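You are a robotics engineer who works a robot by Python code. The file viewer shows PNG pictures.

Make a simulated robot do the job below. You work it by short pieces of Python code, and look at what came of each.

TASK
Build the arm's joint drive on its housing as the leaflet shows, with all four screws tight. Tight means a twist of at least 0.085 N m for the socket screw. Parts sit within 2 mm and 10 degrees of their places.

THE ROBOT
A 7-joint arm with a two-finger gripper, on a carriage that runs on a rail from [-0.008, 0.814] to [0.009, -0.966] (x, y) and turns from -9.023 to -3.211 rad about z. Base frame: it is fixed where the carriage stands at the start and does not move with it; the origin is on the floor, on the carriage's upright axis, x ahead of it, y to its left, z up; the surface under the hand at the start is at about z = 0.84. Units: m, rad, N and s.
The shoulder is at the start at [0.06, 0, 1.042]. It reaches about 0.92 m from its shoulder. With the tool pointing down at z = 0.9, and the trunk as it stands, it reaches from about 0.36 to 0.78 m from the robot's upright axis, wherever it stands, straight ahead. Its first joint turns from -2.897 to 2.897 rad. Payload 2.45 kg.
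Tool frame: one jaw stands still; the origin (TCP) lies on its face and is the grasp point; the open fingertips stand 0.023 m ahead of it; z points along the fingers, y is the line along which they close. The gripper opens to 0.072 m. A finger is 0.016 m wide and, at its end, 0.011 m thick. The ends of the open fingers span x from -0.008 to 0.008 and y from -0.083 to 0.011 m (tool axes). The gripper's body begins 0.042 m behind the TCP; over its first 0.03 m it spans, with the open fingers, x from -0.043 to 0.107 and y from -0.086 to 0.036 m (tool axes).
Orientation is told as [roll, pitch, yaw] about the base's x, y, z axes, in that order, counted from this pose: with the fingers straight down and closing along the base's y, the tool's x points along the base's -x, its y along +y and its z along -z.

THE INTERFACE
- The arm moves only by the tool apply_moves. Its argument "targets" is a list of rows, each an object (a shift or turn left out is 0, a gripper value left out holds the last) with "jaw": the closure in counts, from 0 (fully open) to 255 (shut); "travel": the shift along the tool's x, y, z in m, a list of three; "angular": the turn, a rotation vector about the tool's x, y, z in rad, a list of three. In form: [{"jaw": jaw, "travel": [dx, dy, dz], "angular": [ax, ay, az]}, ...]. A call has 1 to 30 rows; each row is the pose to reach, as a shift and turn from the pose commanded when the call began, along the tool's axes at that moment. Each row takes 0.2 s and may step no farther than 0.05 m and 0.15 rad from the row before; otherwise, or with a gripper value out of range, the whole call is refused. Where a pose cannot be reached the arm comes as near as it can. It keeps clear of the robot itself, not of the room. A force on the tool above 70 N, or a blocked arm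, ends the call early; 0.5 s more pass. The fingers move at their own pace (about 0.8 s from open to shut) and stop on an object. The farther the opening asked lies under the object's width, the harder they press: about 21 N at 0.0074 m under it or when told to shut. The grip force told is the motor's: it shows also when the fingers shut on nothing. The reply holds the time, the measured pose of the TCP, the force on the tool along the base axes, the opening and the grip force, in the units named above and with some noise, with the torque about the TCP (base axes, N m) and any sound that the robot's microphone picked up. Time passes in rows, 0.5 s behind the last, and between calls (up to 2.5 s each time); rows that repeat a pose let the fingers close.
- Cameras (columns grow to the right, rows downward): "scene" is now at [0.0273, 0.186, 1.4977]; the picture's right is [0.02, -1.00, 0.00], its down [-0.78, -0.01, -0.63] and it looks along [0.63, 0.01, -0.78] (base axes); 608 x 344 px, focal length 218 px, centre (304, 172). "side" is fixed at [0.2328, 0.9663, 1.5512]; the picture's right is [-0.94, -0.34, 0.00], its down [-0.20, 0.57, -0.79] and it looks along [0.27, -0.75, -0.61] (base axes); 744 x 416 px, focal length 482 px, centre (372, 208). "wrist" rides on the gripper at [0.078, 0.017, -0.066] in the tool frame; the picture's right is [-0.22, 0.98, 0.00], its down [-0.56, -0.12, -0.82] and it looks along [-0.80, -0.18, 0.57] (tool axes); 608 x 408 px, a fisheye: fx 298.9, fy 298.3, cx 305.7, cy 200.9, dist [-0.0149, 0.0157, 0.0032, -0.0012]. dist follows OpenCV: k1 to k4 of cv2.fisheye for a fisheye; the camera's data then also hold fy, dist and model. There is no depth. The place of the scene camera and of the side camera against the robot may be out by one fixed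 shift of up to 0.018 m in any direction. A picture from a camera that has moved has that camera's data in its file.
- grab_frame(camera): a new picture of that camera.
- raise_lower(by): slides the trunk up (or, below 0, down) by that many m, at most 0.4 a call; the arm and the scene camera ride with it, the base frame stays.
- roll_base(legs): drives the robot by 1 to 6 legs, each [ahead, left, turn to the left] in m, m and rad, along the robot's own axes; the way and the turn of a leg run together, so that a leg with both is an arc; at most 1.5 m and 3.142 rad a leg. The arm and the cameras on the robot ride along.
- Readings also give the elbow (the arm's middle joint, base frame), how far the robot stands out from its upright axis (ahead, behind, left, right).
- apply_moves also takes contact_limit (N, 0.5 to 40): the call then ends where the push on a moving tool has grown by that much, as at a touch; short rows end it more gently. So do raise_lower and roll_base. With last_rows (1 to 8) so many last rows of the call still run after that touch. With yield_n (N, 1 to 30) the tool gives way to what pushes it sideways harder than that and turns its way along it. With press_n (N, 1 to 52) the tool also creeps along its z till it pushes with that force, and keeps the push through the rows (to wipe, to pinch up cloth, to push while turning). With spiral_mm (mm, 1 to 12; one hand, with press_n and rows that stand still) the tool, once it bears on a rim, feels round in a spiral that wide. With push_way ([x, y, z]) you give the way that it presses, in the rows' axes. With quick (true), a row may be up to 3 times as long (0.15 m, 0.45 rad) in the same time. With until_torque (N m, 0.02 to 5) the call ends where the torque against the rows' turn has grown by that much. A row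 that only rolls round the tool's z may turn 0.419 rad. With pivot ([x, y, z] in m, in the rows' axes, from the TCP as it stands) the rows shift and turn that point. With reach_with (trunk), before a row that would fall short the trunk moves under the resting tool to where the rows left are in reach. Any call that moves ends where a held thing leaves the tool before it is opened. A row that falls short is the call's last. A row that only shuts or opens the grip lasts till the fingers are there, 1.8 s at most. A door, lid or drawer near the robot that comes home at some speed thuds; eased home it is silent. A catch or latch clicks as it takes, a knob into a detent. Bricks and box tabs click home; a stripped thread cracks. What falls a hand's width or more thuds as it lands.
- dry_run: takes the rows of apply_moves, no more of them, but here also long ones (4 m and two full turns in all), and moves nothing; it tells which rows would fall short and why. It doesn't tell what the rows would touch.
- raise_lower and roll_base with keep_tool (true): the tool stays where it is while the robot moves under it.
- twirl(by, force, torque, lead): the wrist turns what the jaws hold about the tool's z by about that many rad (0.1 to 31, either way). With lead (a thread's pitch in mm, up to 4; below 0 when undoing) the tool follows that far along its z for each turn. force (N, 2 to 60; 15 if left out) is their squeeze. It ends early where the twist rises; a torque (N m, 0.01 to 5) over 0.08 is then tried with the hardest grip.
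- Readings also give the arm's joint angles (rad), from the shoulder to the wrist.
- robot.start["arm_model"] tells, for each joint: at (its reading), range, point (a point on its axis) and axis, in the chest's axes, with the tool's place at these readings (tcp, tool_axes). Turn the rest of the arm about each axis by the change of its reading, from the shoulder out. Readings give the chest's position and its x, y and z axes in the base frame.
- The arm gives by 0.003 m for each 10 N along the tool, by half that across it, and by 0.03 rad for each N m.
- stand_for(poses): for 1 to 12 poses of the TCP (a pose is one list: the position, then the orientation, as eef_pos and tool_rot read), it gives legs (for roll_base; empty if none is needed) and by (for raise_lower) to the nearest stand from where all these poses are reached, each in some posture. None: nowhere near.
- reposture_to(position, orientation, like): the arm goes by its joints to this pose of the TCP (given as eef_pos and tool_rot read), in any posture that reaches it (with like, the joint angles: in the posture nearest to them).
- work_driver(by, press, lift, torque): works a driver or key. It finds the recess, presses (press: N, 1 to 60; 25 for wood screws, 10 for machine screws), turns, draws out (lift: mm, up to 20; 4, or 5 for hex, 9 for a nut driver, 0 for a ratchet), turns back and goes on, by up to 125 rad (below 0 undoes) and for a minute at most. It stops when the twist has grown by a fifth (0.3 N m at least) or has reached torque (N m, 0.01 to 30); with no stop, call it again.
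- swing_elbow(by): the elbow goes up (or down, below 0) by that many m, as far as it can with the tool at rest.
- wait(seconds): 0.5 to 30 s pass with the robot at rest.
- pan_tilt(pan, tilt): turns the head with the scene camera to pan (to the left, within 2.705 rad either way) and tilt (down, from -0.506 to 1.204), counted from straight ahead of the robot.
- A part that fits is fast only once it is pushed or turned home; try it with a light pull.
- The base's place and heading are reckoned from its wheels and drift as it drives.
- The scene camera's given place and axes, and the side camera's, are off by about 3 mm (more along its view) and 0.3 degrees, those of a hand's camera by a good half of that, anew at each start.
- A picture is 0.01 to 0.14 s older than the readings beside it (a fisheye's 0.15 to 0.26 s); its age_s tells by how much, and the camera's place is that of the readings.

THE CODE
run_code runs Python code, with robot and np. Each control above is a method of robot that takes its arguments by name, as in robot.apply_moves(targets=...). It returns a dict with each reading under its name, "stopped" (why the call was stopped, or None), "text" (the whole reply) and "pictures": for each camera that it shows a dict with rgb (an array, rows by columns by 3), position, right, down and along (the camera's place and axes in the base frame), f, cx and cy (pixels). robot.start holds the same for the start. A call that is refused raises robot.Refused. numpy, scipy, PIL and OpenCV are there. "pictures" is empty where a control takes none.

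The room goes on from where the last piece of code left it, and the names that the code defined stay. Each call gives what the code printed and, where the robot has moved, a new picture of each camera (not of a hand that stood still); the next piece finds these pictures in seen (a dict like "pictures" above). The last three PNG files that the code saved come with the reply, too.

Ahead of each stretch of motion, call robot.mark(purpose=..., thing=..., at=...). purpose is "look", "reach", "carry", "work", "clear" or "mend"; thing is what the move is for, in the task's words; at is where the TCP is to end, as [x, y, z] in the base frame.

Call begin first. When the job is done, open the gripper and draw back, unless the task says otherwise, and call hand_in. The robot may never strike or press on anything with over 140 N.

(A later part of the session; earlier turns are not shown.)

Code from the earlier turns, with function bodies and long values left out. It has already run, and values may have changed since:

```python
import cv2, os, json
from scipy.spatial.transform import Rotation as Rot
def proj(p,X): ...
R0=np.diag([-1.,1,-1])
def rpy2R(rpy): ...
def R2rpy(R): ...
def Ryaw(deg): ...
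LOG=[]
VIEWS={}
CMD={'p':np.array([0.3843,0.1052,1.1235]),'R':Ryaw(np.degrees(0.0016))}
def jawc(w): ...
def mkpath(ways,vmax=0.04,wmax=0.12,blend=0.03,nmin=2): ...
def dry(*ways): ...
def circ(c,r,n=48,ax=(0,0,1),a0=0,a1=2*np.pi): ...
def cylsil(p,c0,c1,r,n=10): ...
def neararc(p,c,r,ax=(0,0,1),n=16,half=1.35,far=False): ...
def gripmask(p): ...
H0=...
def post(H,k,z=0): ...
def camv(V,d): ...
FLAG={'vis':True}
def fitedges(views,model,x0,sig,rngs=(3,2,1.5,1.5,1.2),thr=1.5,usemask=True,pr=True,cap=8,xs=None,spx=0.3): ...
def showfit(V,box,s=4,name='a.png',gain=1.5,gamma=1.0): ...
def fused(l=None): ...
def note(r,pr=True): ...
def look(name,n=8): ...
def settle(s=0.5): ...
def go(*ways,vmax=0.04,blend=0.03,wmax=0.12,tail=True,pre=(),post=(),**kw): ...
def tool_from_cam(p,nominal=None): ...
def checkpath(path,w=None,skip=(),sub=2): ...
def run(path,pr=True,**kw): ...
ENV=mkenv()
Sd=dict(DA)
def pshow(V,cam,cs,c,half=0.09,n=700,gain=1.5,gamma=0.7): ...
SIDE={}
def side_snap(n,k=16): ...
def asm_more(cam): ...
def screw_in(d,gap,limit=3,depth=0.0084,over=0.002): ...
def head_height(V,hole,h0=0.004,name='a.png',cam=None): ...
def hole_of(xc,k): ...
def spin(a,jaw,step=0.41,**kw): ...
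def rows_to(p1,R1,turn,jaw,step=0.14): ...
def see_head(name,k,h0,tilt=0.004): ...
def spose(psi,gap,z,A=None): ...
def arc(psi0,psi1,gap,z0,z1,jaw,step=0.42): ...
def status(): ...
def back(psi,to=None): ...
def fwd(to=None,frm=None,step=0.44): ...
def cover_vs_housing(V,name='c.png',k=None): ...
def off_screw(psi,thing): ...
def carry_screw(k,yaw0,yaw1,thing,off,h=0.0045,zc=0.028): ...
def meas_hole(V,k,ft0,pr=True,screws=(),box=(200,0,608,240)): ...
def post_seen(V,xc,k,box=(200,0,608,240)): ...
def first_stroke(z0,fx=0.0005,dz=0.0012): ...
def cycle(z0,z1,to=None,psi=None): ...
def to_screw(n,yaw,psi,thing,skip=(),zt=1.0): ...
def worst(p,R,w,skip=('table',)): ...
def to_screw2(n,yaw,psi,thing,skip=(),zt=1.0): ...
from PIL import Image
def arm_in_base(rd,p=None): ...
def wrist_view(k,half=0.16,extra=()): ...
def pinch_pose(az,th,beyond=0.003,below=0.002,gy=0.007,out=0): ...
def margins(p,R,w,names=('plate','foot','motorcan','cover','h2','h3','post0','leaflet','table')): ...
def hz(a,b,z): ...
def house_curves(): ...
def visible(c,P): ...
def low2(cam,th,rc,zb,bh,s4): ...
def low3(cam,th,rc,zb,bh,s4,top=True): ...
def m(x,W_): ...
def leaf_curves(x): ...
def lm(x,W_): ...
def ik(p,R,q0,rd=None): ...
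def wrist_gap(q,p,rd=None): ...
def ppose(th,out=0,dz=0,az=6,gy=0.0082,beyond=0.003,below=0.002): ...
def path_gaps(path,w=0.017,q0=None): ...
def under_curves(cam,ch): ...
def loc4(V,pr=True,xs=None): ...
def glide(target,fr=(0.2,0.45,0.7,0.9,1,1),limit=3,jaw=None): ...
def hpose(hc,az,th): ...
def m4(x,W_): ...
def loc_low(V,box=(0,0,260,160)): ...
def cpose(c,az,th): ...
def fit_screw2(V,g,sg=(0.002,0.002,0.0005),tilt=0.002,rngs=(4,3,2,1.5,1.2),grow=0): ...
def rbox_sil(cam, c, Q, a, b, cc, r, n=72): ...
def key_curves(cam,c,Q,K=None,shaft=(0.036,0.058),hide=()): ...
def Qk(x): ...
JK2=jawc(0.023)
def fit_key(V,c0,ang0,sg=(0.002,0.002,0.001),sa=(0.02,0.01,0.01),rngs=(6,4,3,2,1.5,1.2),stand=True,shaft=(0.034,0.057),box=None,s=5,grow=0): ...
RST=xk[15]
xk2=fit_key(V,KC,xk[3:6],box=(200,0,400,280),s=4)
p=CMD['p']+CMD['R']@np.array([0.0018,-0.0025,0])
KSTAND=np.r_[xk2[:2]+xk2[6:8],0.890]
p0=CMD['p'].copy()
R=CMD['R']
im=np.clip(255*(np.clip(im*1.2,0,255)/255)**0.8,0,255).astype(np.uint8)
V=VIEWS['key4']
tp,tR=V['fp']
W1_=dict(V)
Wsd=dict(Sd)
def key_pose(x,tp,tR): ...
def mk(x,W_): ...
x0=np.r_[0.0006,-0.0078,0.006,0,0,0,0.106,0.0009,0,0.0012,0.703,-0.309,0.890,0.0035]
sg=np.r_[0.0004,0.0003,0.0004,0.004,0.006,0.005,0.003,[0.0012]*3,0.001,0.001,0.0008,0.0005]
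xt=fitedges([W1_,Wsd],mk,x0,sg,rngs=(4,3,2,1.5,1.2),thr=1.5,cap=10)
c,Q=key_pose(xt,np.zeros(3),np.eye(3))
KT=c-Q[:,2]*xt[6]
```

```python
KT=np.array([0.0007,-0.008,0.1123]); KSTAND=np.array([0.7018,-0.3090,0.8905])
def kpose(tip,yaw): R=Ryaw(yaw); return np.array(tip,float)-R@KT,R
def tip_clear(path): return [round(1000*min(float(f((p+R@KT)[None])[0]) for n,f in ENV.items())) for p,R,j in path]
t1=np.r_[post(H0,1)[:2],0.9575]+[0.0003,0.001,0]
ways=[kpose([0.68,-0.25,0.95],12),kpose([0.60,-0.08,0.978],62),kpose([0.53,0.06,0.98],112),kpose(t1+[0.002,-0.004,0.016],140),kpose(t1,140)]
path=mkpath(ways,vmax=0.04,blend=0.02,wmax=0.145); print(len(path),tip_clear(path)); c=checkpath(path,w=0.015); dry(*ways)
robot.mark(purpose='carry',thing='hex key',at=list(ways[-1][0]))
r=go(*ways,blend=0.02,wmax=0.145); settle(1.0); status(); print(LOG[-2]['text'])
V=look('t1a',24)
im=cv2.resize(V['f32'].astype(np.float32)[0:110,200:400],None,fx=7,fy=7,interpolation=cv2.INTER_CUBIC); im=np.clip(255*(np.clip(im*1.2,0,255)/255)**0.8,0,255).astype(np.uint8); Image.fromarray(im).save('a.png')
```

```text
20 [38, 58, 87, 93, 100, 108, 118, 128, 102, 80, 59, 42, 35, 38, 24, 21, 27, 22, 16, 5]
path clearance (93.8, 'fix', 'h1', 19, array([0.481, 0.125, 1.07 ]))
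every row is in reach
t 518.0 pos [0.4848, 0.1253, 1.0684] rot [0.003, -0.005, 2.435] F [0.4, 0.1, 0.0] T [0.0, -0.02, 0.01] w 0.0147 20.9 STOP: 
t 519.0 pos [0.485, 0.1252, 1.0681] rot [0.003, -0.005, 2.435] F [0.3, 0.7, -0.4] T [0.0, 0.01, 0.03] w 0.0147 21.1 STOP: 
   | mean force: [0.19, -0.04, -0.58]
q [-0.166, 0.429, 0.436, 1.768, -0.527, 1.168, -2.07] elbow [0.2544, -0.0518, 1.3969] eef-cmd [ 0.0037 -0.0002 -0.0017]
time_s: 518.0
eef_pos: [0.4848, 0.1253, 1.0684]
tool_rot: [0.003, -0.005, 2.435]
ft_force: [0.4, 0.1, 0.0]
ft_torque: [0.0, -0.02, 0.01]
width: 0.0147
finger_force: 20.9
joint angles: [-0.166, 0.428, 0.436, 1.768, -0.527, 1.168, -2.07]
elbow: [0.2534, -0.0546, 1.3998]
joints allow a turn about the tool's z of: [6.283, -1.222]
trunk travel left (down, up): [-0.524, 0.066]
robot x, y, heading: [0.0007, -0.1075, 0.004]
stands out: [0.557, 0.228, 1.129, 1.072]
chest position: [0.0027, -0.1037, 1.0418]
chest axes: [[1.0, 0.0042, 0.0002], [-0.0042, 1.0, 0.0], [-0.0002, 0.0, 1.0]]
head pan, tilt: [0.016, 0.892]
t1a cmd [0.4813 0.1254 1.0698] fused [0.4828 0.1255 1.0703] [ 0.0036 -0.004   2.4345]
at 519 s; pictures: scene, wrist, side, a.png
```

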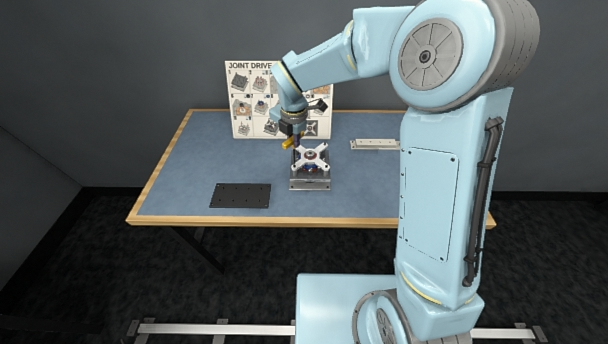

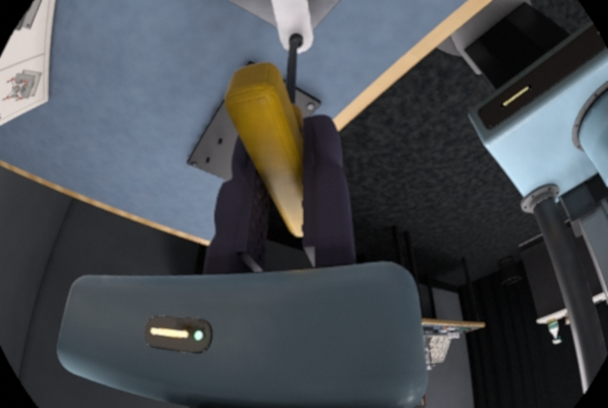

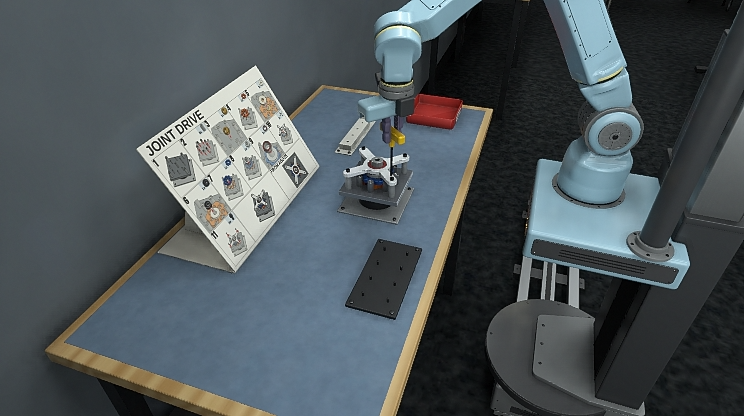

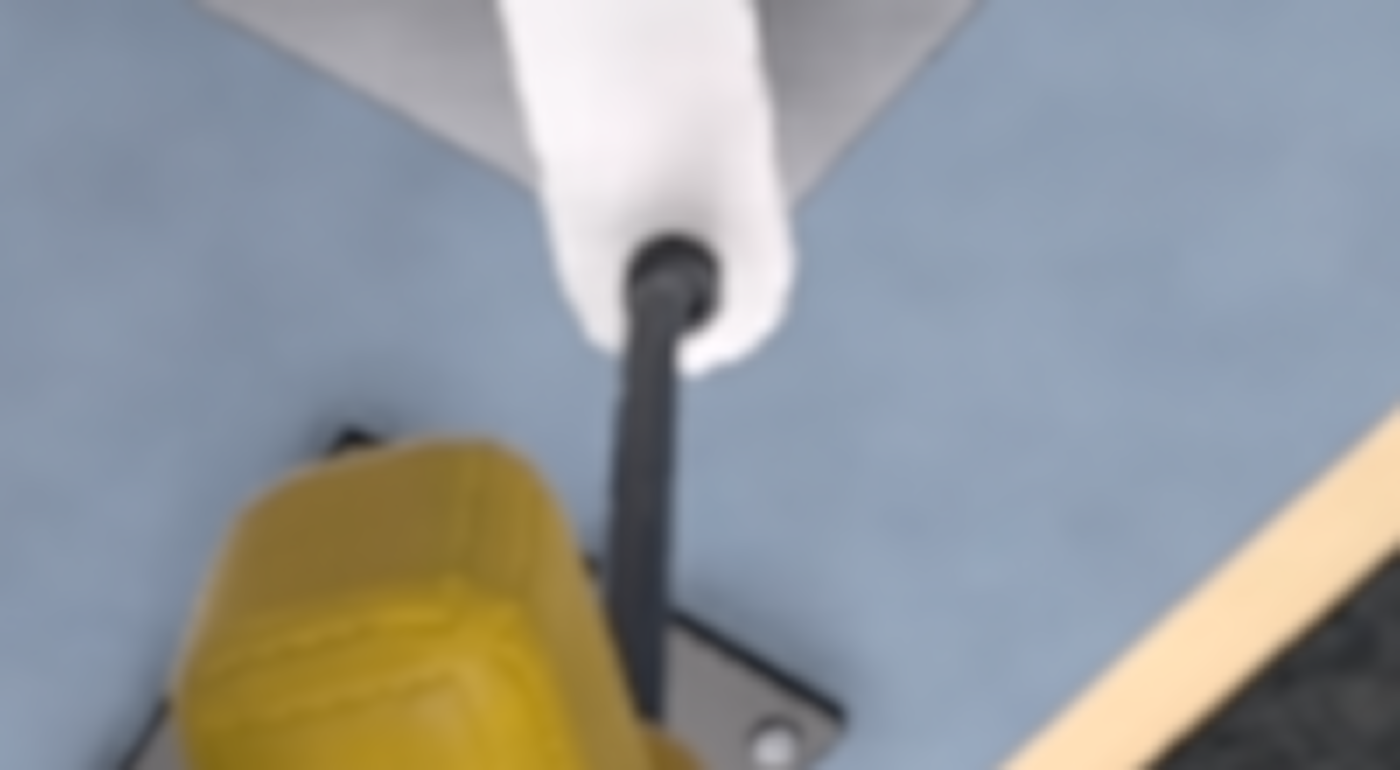

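```python
def aim(V,k,h=0.0002,zc=0.9456,pr=True):
    tp,tR=V['fp']; W_=dict(V); W_.pop('sm',None); gm=np.zeros(V['rgb'].shape[:2],np.uint8)
    sil=np.vstack([proj(V,tp+circ(KT-[0,0,z],0.0029,16)@tR.T) for z in (0.0005,0.07)]); cv2.fillConvexPoly(gm,cv2.convexHull(sil.round().astype(np.int32)),1); W_['gm']=gm
    def m(x,W_):
        c=np.array([x[0],x[1],zc+h])
        cs=[neararc(W_,c+[0,0,0.0002],0.00445,half=1.45,n=16),neararc(W_,c+[0,0,0.0053],0.0044,far=True,half=1.45,n=16)]+cylsil(W_,c+[0,0,0.0005],c+[0,0,0.005],0.0045,3)
        return cs
    x=fitedges([W_],m,post(H0,k)[:2]+[0.0003,0.001],[0.002,0.002],rngs=(5,3,2,1.5,1.2),thr=3,cap=15,pr=pr)
    FLAG['info'].append((W_,0,proj(V,tp+circ(KT,0.0023,16)@tR.T),np.zeros((16,2)),np.zeros(16),np.zeros(16)))
    showfit(W_,(265,15,325,70),s=14,name='a.png',gain=1.2,gamma=0.7)
    top=np.r_[x,zc+h+0.0056]; tip=tp+tR@KT; print('head top',top,'vs post',x-post(H0,k)[:2],'top - tip',top-tip,'tilt',R2rpy(tR)[:2]); return top-tip
d=aim(V,1)
side_snap('t1a'); tp,tR=V['fp']; tip=tp+tR@KT
Image.fromarray(pshow(SIDE['t1a'],Sd,[circ(tip,0.0023,10),circ(np.r_[post(H0,1)[:2],0.9508],0.0045,14)],tip,half=0.035,n=700,gain=1.2,gamma=0.8)).save('b.png')
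```

```text
fit [484.98 132.45] 
 sd [0.06 0.07] n 26 med px 0.05
head top [0.485  0.1324 0.9514] vs post [-0.0017  0.0024] top - tip [-0.0029  0.0014 -0.0065] tilt [ 0.0036 -0.004 ]
at 519 s; pictures: a.png, b.png
```

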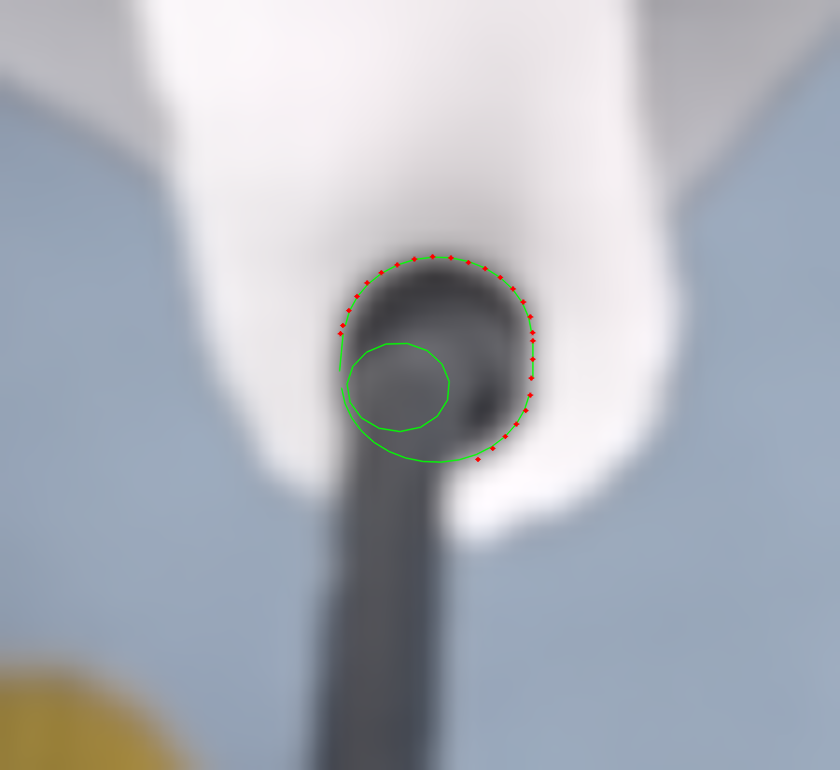

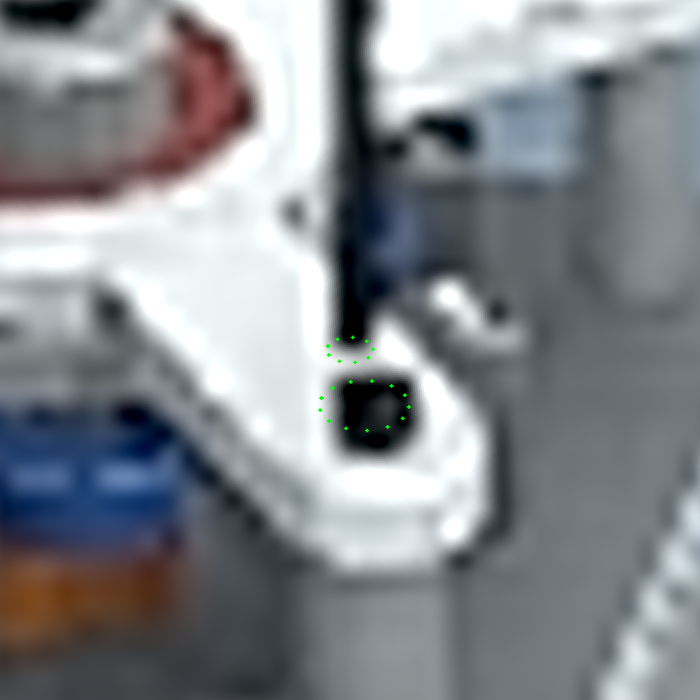

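```python
def shift(d,fr=(0.4,0.8,1,1),limit=3,R=None):
    p0=CMD['p'].copy(); R0_=CMD['R']; R=R0_ if R is None else R; rv=Rot.from_matrix(R0_.T@R).as_rotvec(); path=[]
    for f in fr:
        Rf=R0_@Rot.from_rotvec(rv*f).as_matrix(); path.append((p0+R0_@KT-Rf@KT+np.array(d)*f,Rf,255))
    r=run(path,contact_limit=limit); settle(0.8); return r
r=shift([-0.0020,0.0012,-0.0015]); V=look('t1b',24); d=aim(V,1)
```

```text
t 520.0 pos [0.4825, 0.1265, 1.066] rot [0.003, -0.005, 2.437] F [0.6, -0.9, -0.5] T [-0.01, 0.02, 0.0] w 0.0147 21.3 STOP: 
t 520.8 pos [0.4826, 0.1264, 1.0662] rot [0.003, -0.005, 2.435] F [-0.1, -0.2, 0.0] T [0.01, -0.01, -0.02] w 0.0147 20.6 STOP: 
   | mean force: [0.01, -0.22, -0.18]
t1b cmd [0.4793 0.1266 1.0683] fused [0.4801 0.1269 1.0683] [ 0.0035 -0.0038  2.4346]
fit [484.71 132.28] 
 sd [0.06 0.07] n 28 med px 0.12
head top [0.4847 0.1323 0.9514] vs post [-0.002   0.0022] top - tip [-0.0005 -0.0002 -0.0046] tilt [ 0.0035 -0.0038]
at 521 s; pictures: scene, wrist, side, a.png
```

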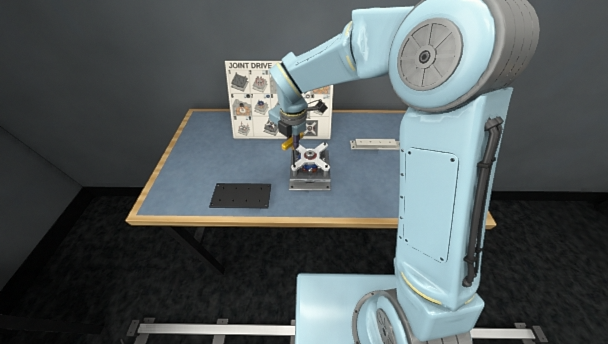

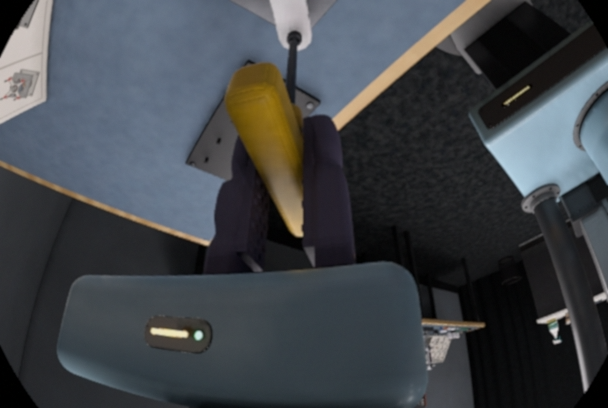

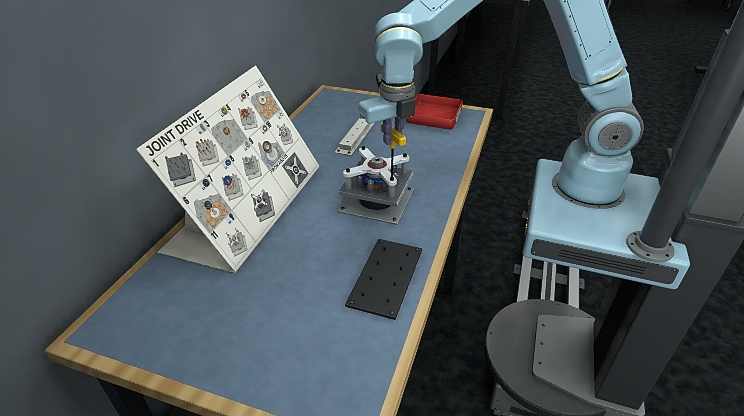

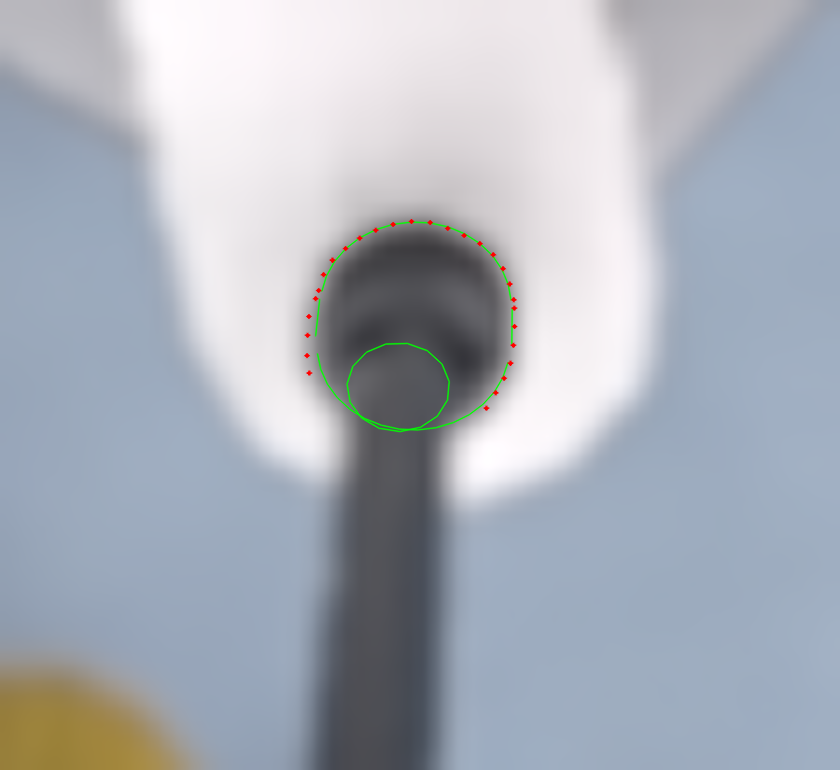

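```python
robot.mark(purpose='work',thing='fourth screw, with the hex key',at=list(CMD['p']-[0,0,0.008]))
pre_cmd=(CMD['p'].copy(),CMD['R'].copy())
def drive(by,torque=0.17):
    r=robot.work_driver(by=by,press=10,lift=5,torque=torque); note(r); LOG[-1]['cmd']=None
    LOG[-1]['cam']=tool_from_cam(robot.grab_frame(camera='wrist')['pictures']['wrist'])
    CMD['p']=fused(); CMD['R']=rpy2R(r['tool_rot']); print(r['text']); return r
r=drive(5)
```

```text
t 541.2 pos [0.4879, 0.1314, 1.06] rot [0.068, -0.002, 1.254] F [-0.8, -0.5, -0.7] T [0.02, 0.03, -0.02] w 0.0147 21.0 STOP: the twist has grown
   | turned: 0.349 | stopped: the twist has grown
time_s: 541.2
eef_pos: [0.4879, 0.1314, 1.06]
tool_rot: [0.068, -0.002, 1.254]
ft_force: [-0.8, -0.5, -0.7]
ft_torque: [0.02, 0.03, -0.02]
width: 0.0147
finger_force: 21.0
joint angles: [-0.335, 0.445, 0.199, 1.731, -0.368, 1.196, -1.038]
elbow: [0.2553, -0.0267, 1.3932]
trunk travel left (down, up): [-0.524, 0.066]
robot x, y, heading: [0.0007, -0.1075, 0.004]
stands out: [0.574, 0.228, 1.129, 1.072]
chest position: [0.0027, -0.1037, 1.0417]
chest axes: [[1.0, 0.0042, 0.0001], [-0.0042, 1.0, 0.0], [-0.0001, 0.0, 1.0]]
head pan, tilt: [0.016, 0.892]
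turned: 0.349
stopped: the twist has grown
at 541 s; pictures: scene, wrist, side
```

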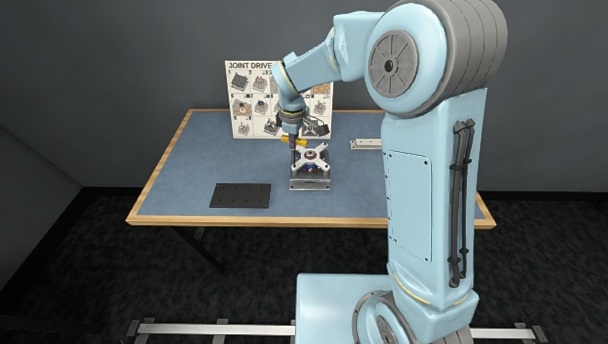

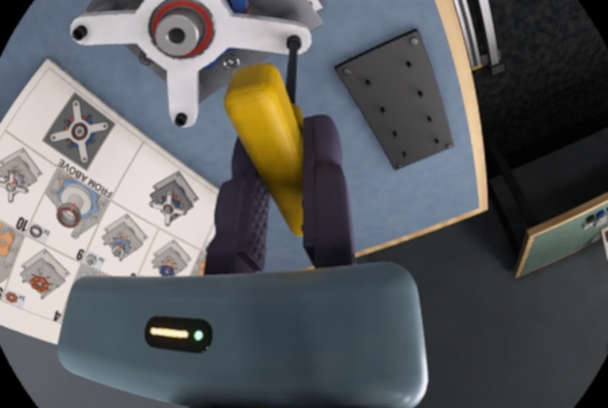

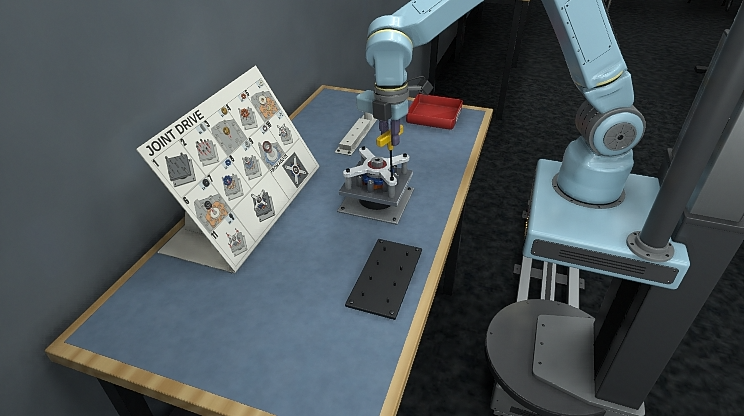

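```python
V=look('t1c',24)
def key_in_hand(V,name='b.png'):
    tp,tR=V['fp']; W_=dict(V); W_.pop('sm',None); W_['gm']=gripmask(dict(rgb=V['rgb']))
    def m(x,W_):
        c,Q=key_pose(x,tp,tR); return key_curves(W_,c,Q,shaft=(0.034,0.092))
    x=fitedges([W_],m,xt[:6],[0.0005,0.0003,0.0005,0.006,0.015,0.01],rngs=(4,3,2,1.5,1.2),thr=1.5,cap=10)
    showfit(W_,(215,20,335,240),s=4,name=name,gain=1.2,gamma=0.8); c,Q=key_pose(x,np.zeros(3),np.eye(3)); t=c-Q[:,2]*xt[6]; print('tip in tool',t,'axis',-Q[:,2]); return t
t=key_in_hand(V); d=aim(V,1)
```

```text
t1c cmd [0.4867 0.1319 1.0626] fused [0.4867 0.1319 1.0626] [ 0.0681 -0.0011  1.2512]
fit [ 0.45 -7.77  5.95 -0.   -0.54 -9.44] 
 sd [0.09 0.09 0.19 1.89 3.65 1.81] n 76 med px 0.08
tip in tool [ 0.0004 -0.0078  0.1121] axis [-0.0005  0.      1.    ]
fit [486.94 132.07] 
 sd [0.06 0.07] n 28 med px 0.05
head top [0.4869 0.1321 0.9514] vs post [0.0002 0.002 ] top - tip [0.0001 0.0008 0.0014] tilt [ 0.0681 -0.0011]
at 541 s; pictures: b.png, a.png
```

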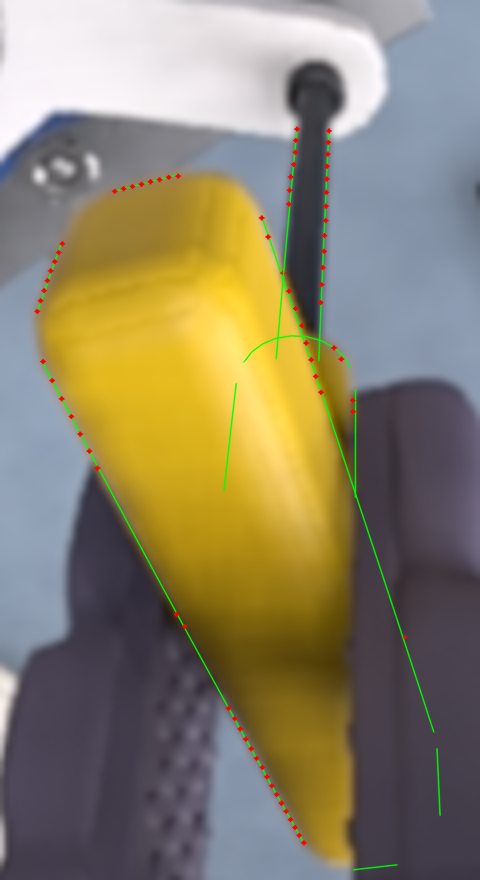

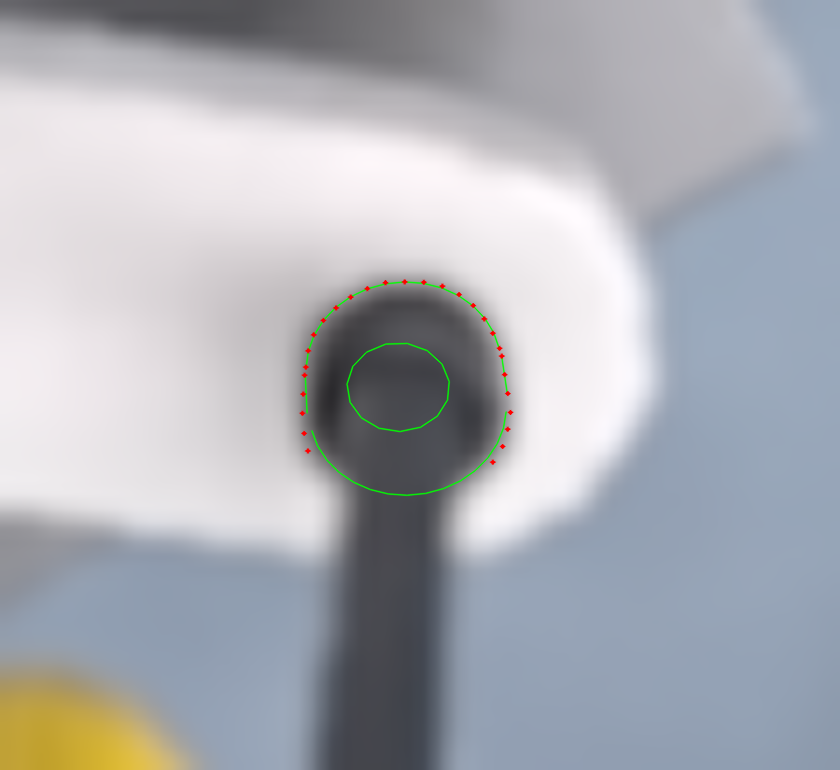

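```python
KTT=np.array([0.0002,-0.0075,0.1123])   # tip in the robot's own tool frame
def twist_rows(angs,dz):
    p0,R_=CMD['p'].copy(),CMD['R'].copy(); out=[]
    for a,z in zip(angs,dz):
        R=R_@Rot.from_rotvec([0,0,a]).as_matrix(); out.append((p0+R_@(KTT+[0,0,z])-R@KTT,R,255))
    return out
def twist_read(n=1):
    l=LOG[-1]; R=rpy2R(l['tool_rot']); F=R.T@np.array(l.get('mean force',l['ft_force'])); T=R.T@np.array(l['ft_torque'])
    return round(float(-(T-np.cross(KTT,F))[2]),3),F.round(1)
y0=LOG[-1]['tool_rot'][2]
angs=np.r_[0.01,np.arange(0.03,0.34,0.025)]
r=run(twist_rows(angs,np.minimum(0.0015,0.0008*(1+np.arange(len(angs))))),until_torque=0.12); print('turned',y0-r['tool_rot'][2],twist_read())
settle(0.5); print(twist_read())
```

```text
t 542.8 pos [0.4872, 0.1339, 1.0609] rot [0.06, 0.011, 1.163] F [0.6, -0.8, 0.9] T [0.02, -0.04, -0.01] w 0.0147 21.4 STOP: stopped in row 6: the torque grew by the amount asked; the commanded pose is now the measured one
turned 0.09099999999999997 (-0.005, array([ 0.5, -0.8, -0.9]))
t 543.3 pos [0.4872, 0.1339, 1.0609] rot [0.06, 0.011, 1.163] F [0.4, 0.0, 0.5] T [0.01, 0.02, -0.02] w 0.0147 20.2 STOP: 
   | mean force: [-0.11, -0.03, -0.18]
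(-0.019, array([0.1, 0.1, 0.2]))
at 543 s; pictures: scene, wrist, side
```

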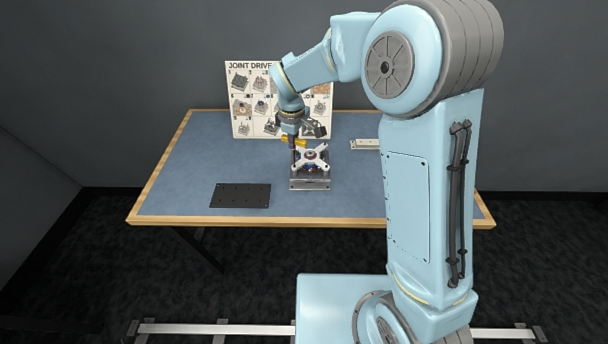

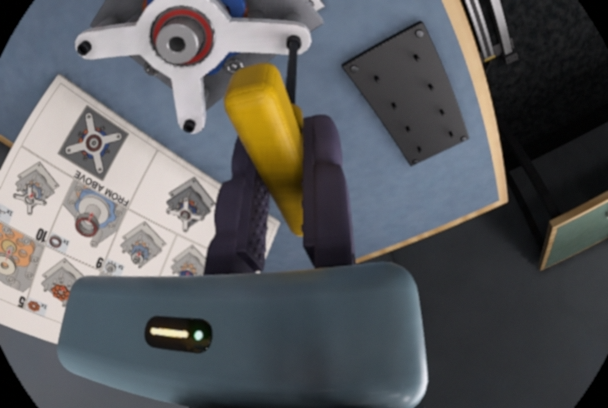

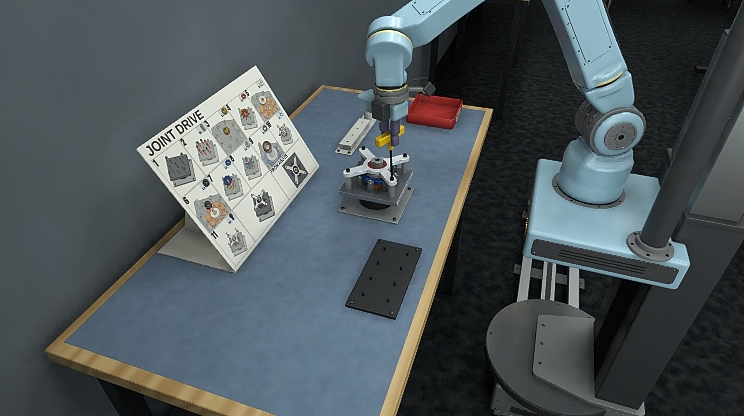

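```python
def next_screw(k,yaw,h,thing,off=(-0.0022,0.002),zt=0.972):
    l=LOG[-1]; CMD['p']=fused(); CMD['R']=rpy2R(l['tool_rot']); p0,R_=CMD['p'].copy(),CMD['R'].copy(); y0=np.degrees(l['tool_rot'][2]); tip0=p0+R_@KT
    while y0>yaw+20: y0-=360
    pre=[(p0-R_[:,2]*z,R_,255) for z in (0.002,0.005,0.009)]
    t=np.r_[post(H0,k)[:2]+off,0.9512+h+0.0048]; mid=lambda f,z: np.r_[(tip0+(t-tip0)*f)[:2],z]
    ways=[kpose(mid(0.12,zt),y0+0.2*(yaw-y0)),kpose(mid(0.5,zt+0.002),y0+0.58*(yaw-y0)),kpose(mid(0.94,zt-0.001),y0+0.97*(yaw-y0)),kpose(t,yaw)]
    keep=(CMD['p'],CMD['R']); CMD['p'],CMD['R']=pre[-1][:2]; path=mkpath(ways,vmax=0.03,blend=0.008,wmax=0.145); CMD['p'],CMD['R']=keep
    tc=tip_clear(path); print(len(path),tc); assert min(tc[:-1])>4
    robot.mark(purpose='carry',thing='hex key, to the '+thing,at=list(ways[-1][0]))
    r=go(*ways,pre=pre,vmax=0.03,blend=0.008,wmax=0.145); settle(1.0); status()
next_screw(3,130,0.0015,'third screw')
V=look('t3a',24); d=aim(V,3,h=0.0015)
```

```text
10 [9, 15, 21, 22, 16, 16, 21, 19, 13, 5]
t 546.6 pos [0.5859, 0.0236, 1.0678] rot [0.002, -0.002, 2.269] F [-0.6, 0.3, -1.4] T [-0.01, 0.01, 0.02] w 0.0147 20.5 STOP: 
t 547.6 pos [0.5858, 0.0238, 1.0678] rot [0.002, -0.002, 2.267] F [-0.7, 0.1, -0.7] T [-0.01, 0.05, 0.01] w 0.0147 21.0 STOP: 
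   | mean force: [0.2, -0.13, -0.53]
q [0.0, 0.55, 0.356, 1.548, -0.562, 1.276, -2.213] elbow [0.3056, -0.0929, 1.3707] eef-cmd [ 0.0039 -0.0015 -0.002 ]
t3a cmd [0.5819 0.0253 1.0698] fused [0.5825 0.0248 1.07  ] [ 0.0018 -0.0015  2.2659]
fit [590.66  29.05] 
 sd [0.06 0.07] n 29 med px 0.08
head top [0.5907 0.029  0.9527] vs post [-0.      0.0011] top - tip [ 0.0018 -0.0004 -0.005 ] tilt [ 0.0018 -0.0015]
at 548 s; pictures: scene, wrist, side, a.png
```

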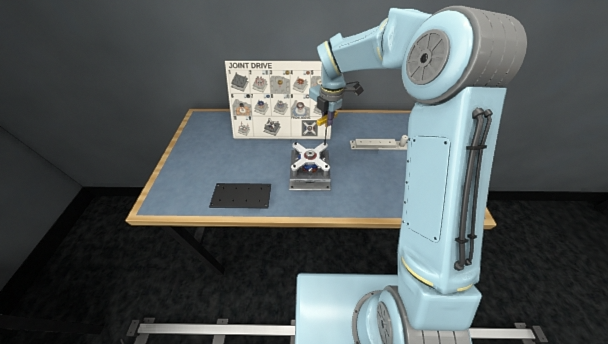

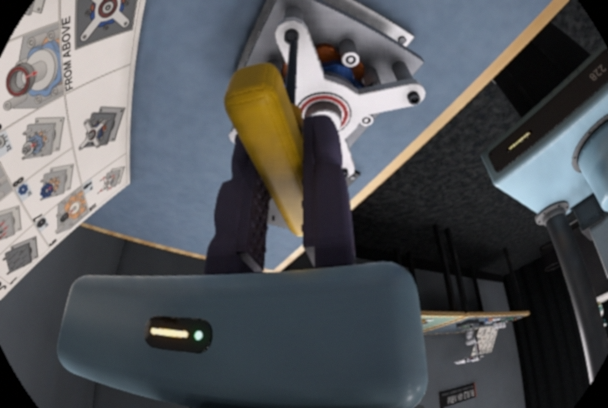

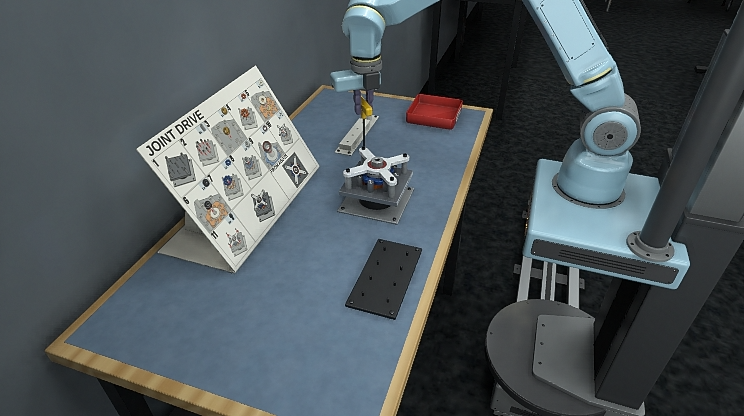

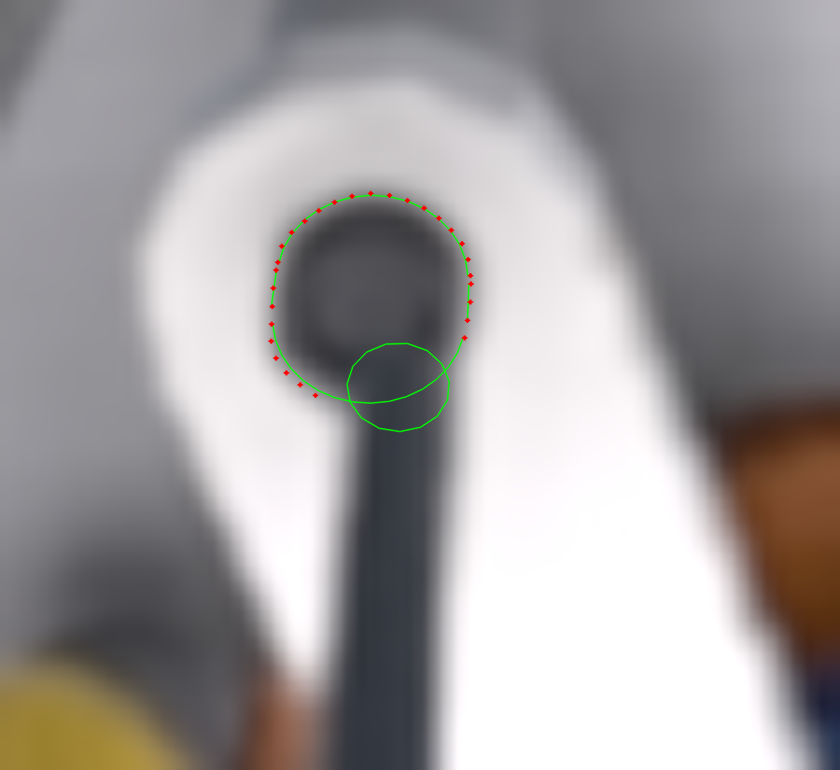

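```python
r=shift([0.0016,-0.0002,-0.0003],fr=(0.5,1,1)); V=look('t3b',24); d=aim(V,3,h=0.0015)
```

```text
t 548.3 pos [0.5862, 0.0255, 1.0669] rot [0.002, -0.002, 2.267] F [-0.3, 0.5, -0.1] T [0.01, 0.0, -0.01] w 0.0147 21.1 STOP: 
t 549.1 pos [0.5862, 0.0255, 1.0668] rot [0.002, -0.002, 2.267] F [-0.3, -0.3, -0.2] T [-0.02, 0.03, 0.03] w 0.0147 21.0 STOP: 
   | mean force: [-0.21, -0.03, -0.65]
t3b cmd [0.5835 0.0251 1.0695] fused [0.5836 0.0252 1.0695] [ 0.0022 -0.0015  2.2654]
fit [590.21  29.41] 
 sd [0.05 0.07] n 29 med px 0.09
head top [0.5902 0.0294 0.9527] vs post [-0.0005  0.0015] top - tip [ 0.0003 -0.0003 -0.0045] tilt [ 0.0022 -0.0015]
at 549 s; pictures: scene, wrist, side, a.png
```

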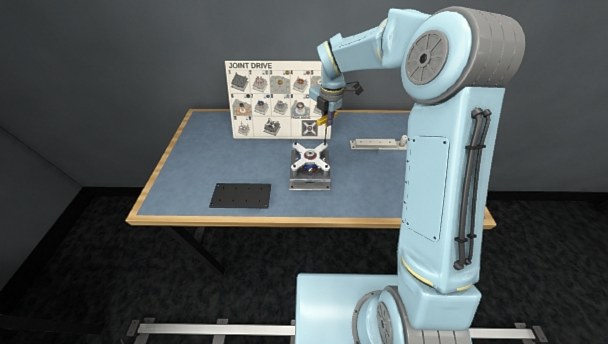

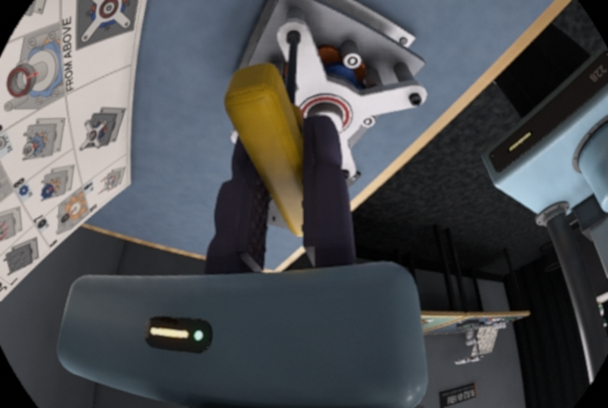

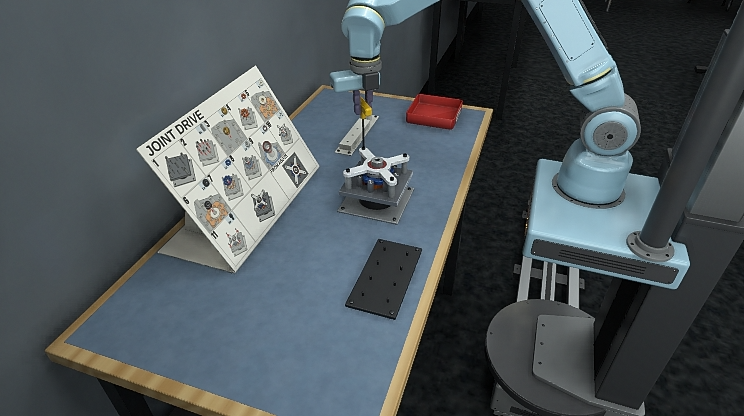

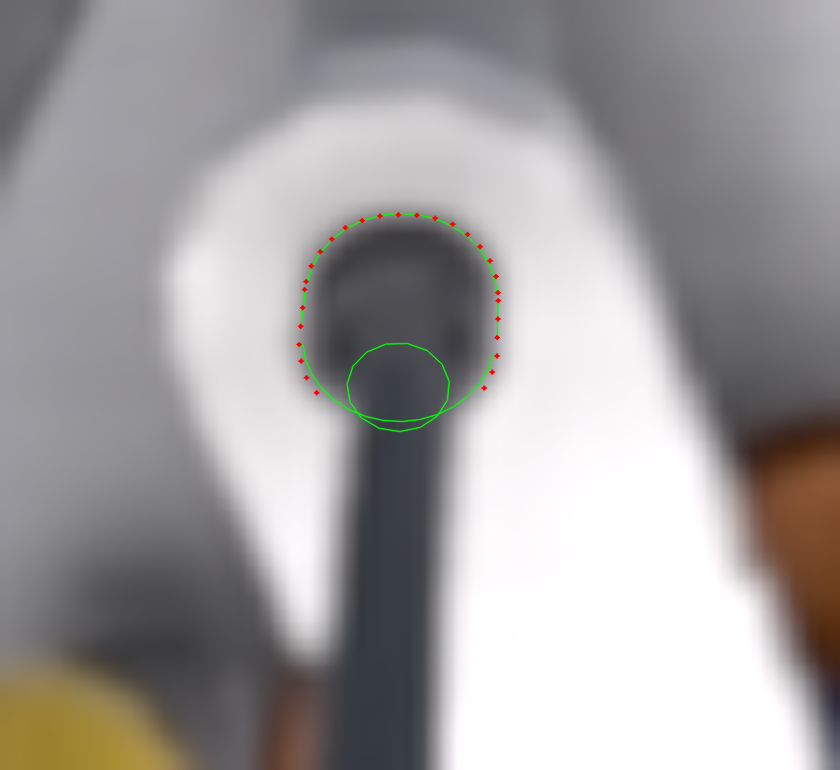

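```python
robot.mark(purpose='work',thing='third screw, with the hex key',at=list(CMD['p']-[0,0,0.009]))
r=drive(16)
```

```text
t 567.7 pos [0.5931, 0.0281, 1.0602] rot [0.062, -0.007, 1.332] F [-2.4, 0.3, 0.4] T [-0.02, 0.24, 0.04] w 0.0147 20.8 STOP: the twist has grown
   | turned: 0.349 | stopped: the twist has grown
time_s: 567.7
eef_pos: [0.5931, 0.0281, 1.0602]
tool_rot: [0.062, -0.007, 1.332]
ft_force: [-2.4, 0.3, 0.4]
ft_torque: [-0.02, 0.24, 0.04]
width: 0.0147
finger_force: 20.8
joint angles: [-0.126, 0.581, 0.159, 1.485, -0.433, 1.339, -1.415]
elbow: [0.3093, -0.0662, 1.3573]
trunk travel left (down, up): [-0.524, 0.066]
robot x, y, heading: [0.0007, -0.1076, 0.004]
stands out: [0.678, 0.228, 1.129, 1.072]
chest position: [0.0028, -0.1037, 1.0417]
chest axes: [[1.0, 0.0042, 0.0], [-0.0042, 1.0, 0.0], [0.0, 0.0, 1.0]]
head pan, tilt: [0.016, 0.892]
turned: 0.349
stopped: the twist has grown
at 568 s; pictures: scene, wrist, side
```

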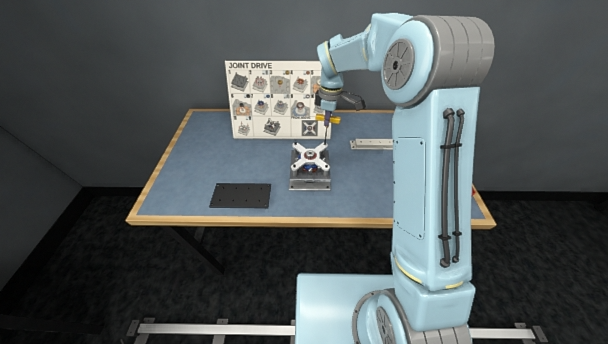

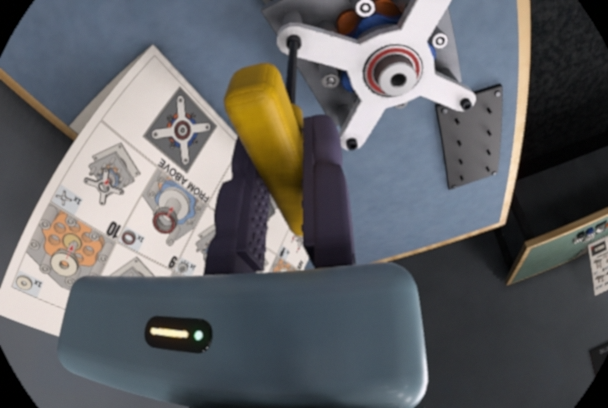

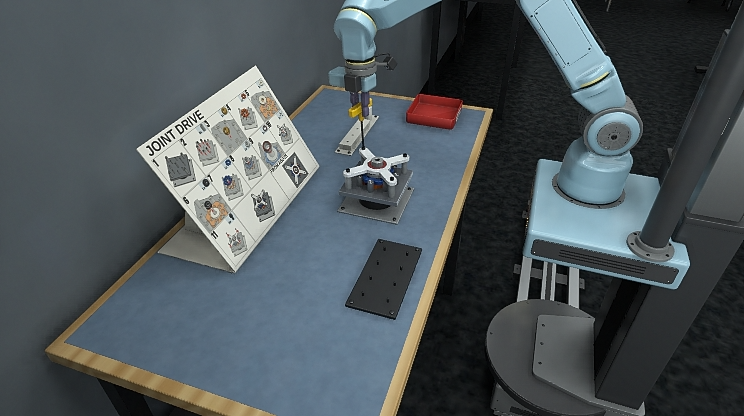

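```python
def head_fit(views,k,cams=None,show=True,h0=0.0005):
    Ws=[]
    for i,n in enumerate(views):
        V=VIEWS[n]; W_=dict(V['loc']) if 'loc' in V and cams=='loc' else dict(V); W_['f32']=V['f32']; W_['rgb']=V['rgb']; W_.pop('sm',None); W_['gm']=gripmask(dict(rgb=V['rgb'])); Ws.append(W_)
    def m(x,W_):
        c=np.array([x[0],x[1],0.945+x[2]]); 
        return [neararc(W_,c+[0,0,0.0002],x[3],half=1.25,n=24),neararc(W_,c+[0,0,x[4]-0.0007],x[3],half=1.2,n=24)]+cylsil(W_,c+[0,0,0.0006],c+[0,0,x[4]-0.001],x[3],8)
    x=fitedges(Ws,m,[*post(H0,k)[:2],h0,0.0045,0.0056],[0.0004,0.0004,0.001,0.0001,0.0003],rngs=(8,6,4,3,2,1.5),thr=1.0,cap=6)
    ims=[]
    for W_ in Ws: showfit(W_,(370,0,550,110),s=5,name='t.png',gain=1.5,gamma=0.6); ims.append(np.array(Image.open('t.png')))
    Image.fromarray(np.vstack(ims)).save('a.png'); print('xy vs post',x[:2]-post(H0,k)[:2]); return x
x=head_fit(['s4c','s4d','s4e'],0,cams='loc')
V=VIEWS['s4a']; print(proj(V,post(H0,3,0.047)),proj(V,post(H0,0,0.047)))
for n in ('s4i','s4j','s4k','s4f','s4h'): print(n,proj(VIEWS[n],post(H0,0,0.045)).round(),VIEWS[n]['position'].round(3))
V=VIEWS['s4i']; im=cv2.resize(V['f32'].astype(np.float32)[150:330,470:608],None,fx=6,fy=6,interpolation=cv2.INTER_CUBIC); im=np.clip(255*(np.clip(im*2,0,255)/255)**0.6,0,255).astype(np.uint8); Image.fromarray(im).save('b.png')
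```

```text
fit [590.99 131.15   3.12   4.48   6.81] 
 sd [0.05 0.03 0.09 0.02 0.03] n 96 med px 0.21
xy vs post [0.0012 0.0002]
[[133.2917 315.4168]] [[-10.9244 227.7939]]
s4i [[605. 228.]] [0.631 0.136 0.956]
s4j [[639. 320.]] [0.633 0.136 0.944]
s4k [[663. 302.]] [0.633 0.139 0.945]
s4f [[-18.  24.]] [0.597 0.234 0.973]
s4h [[-35.  25.]] [0.595 0.236 0.968]
at 568 s; pictures: t.png, a.png, b.png
```

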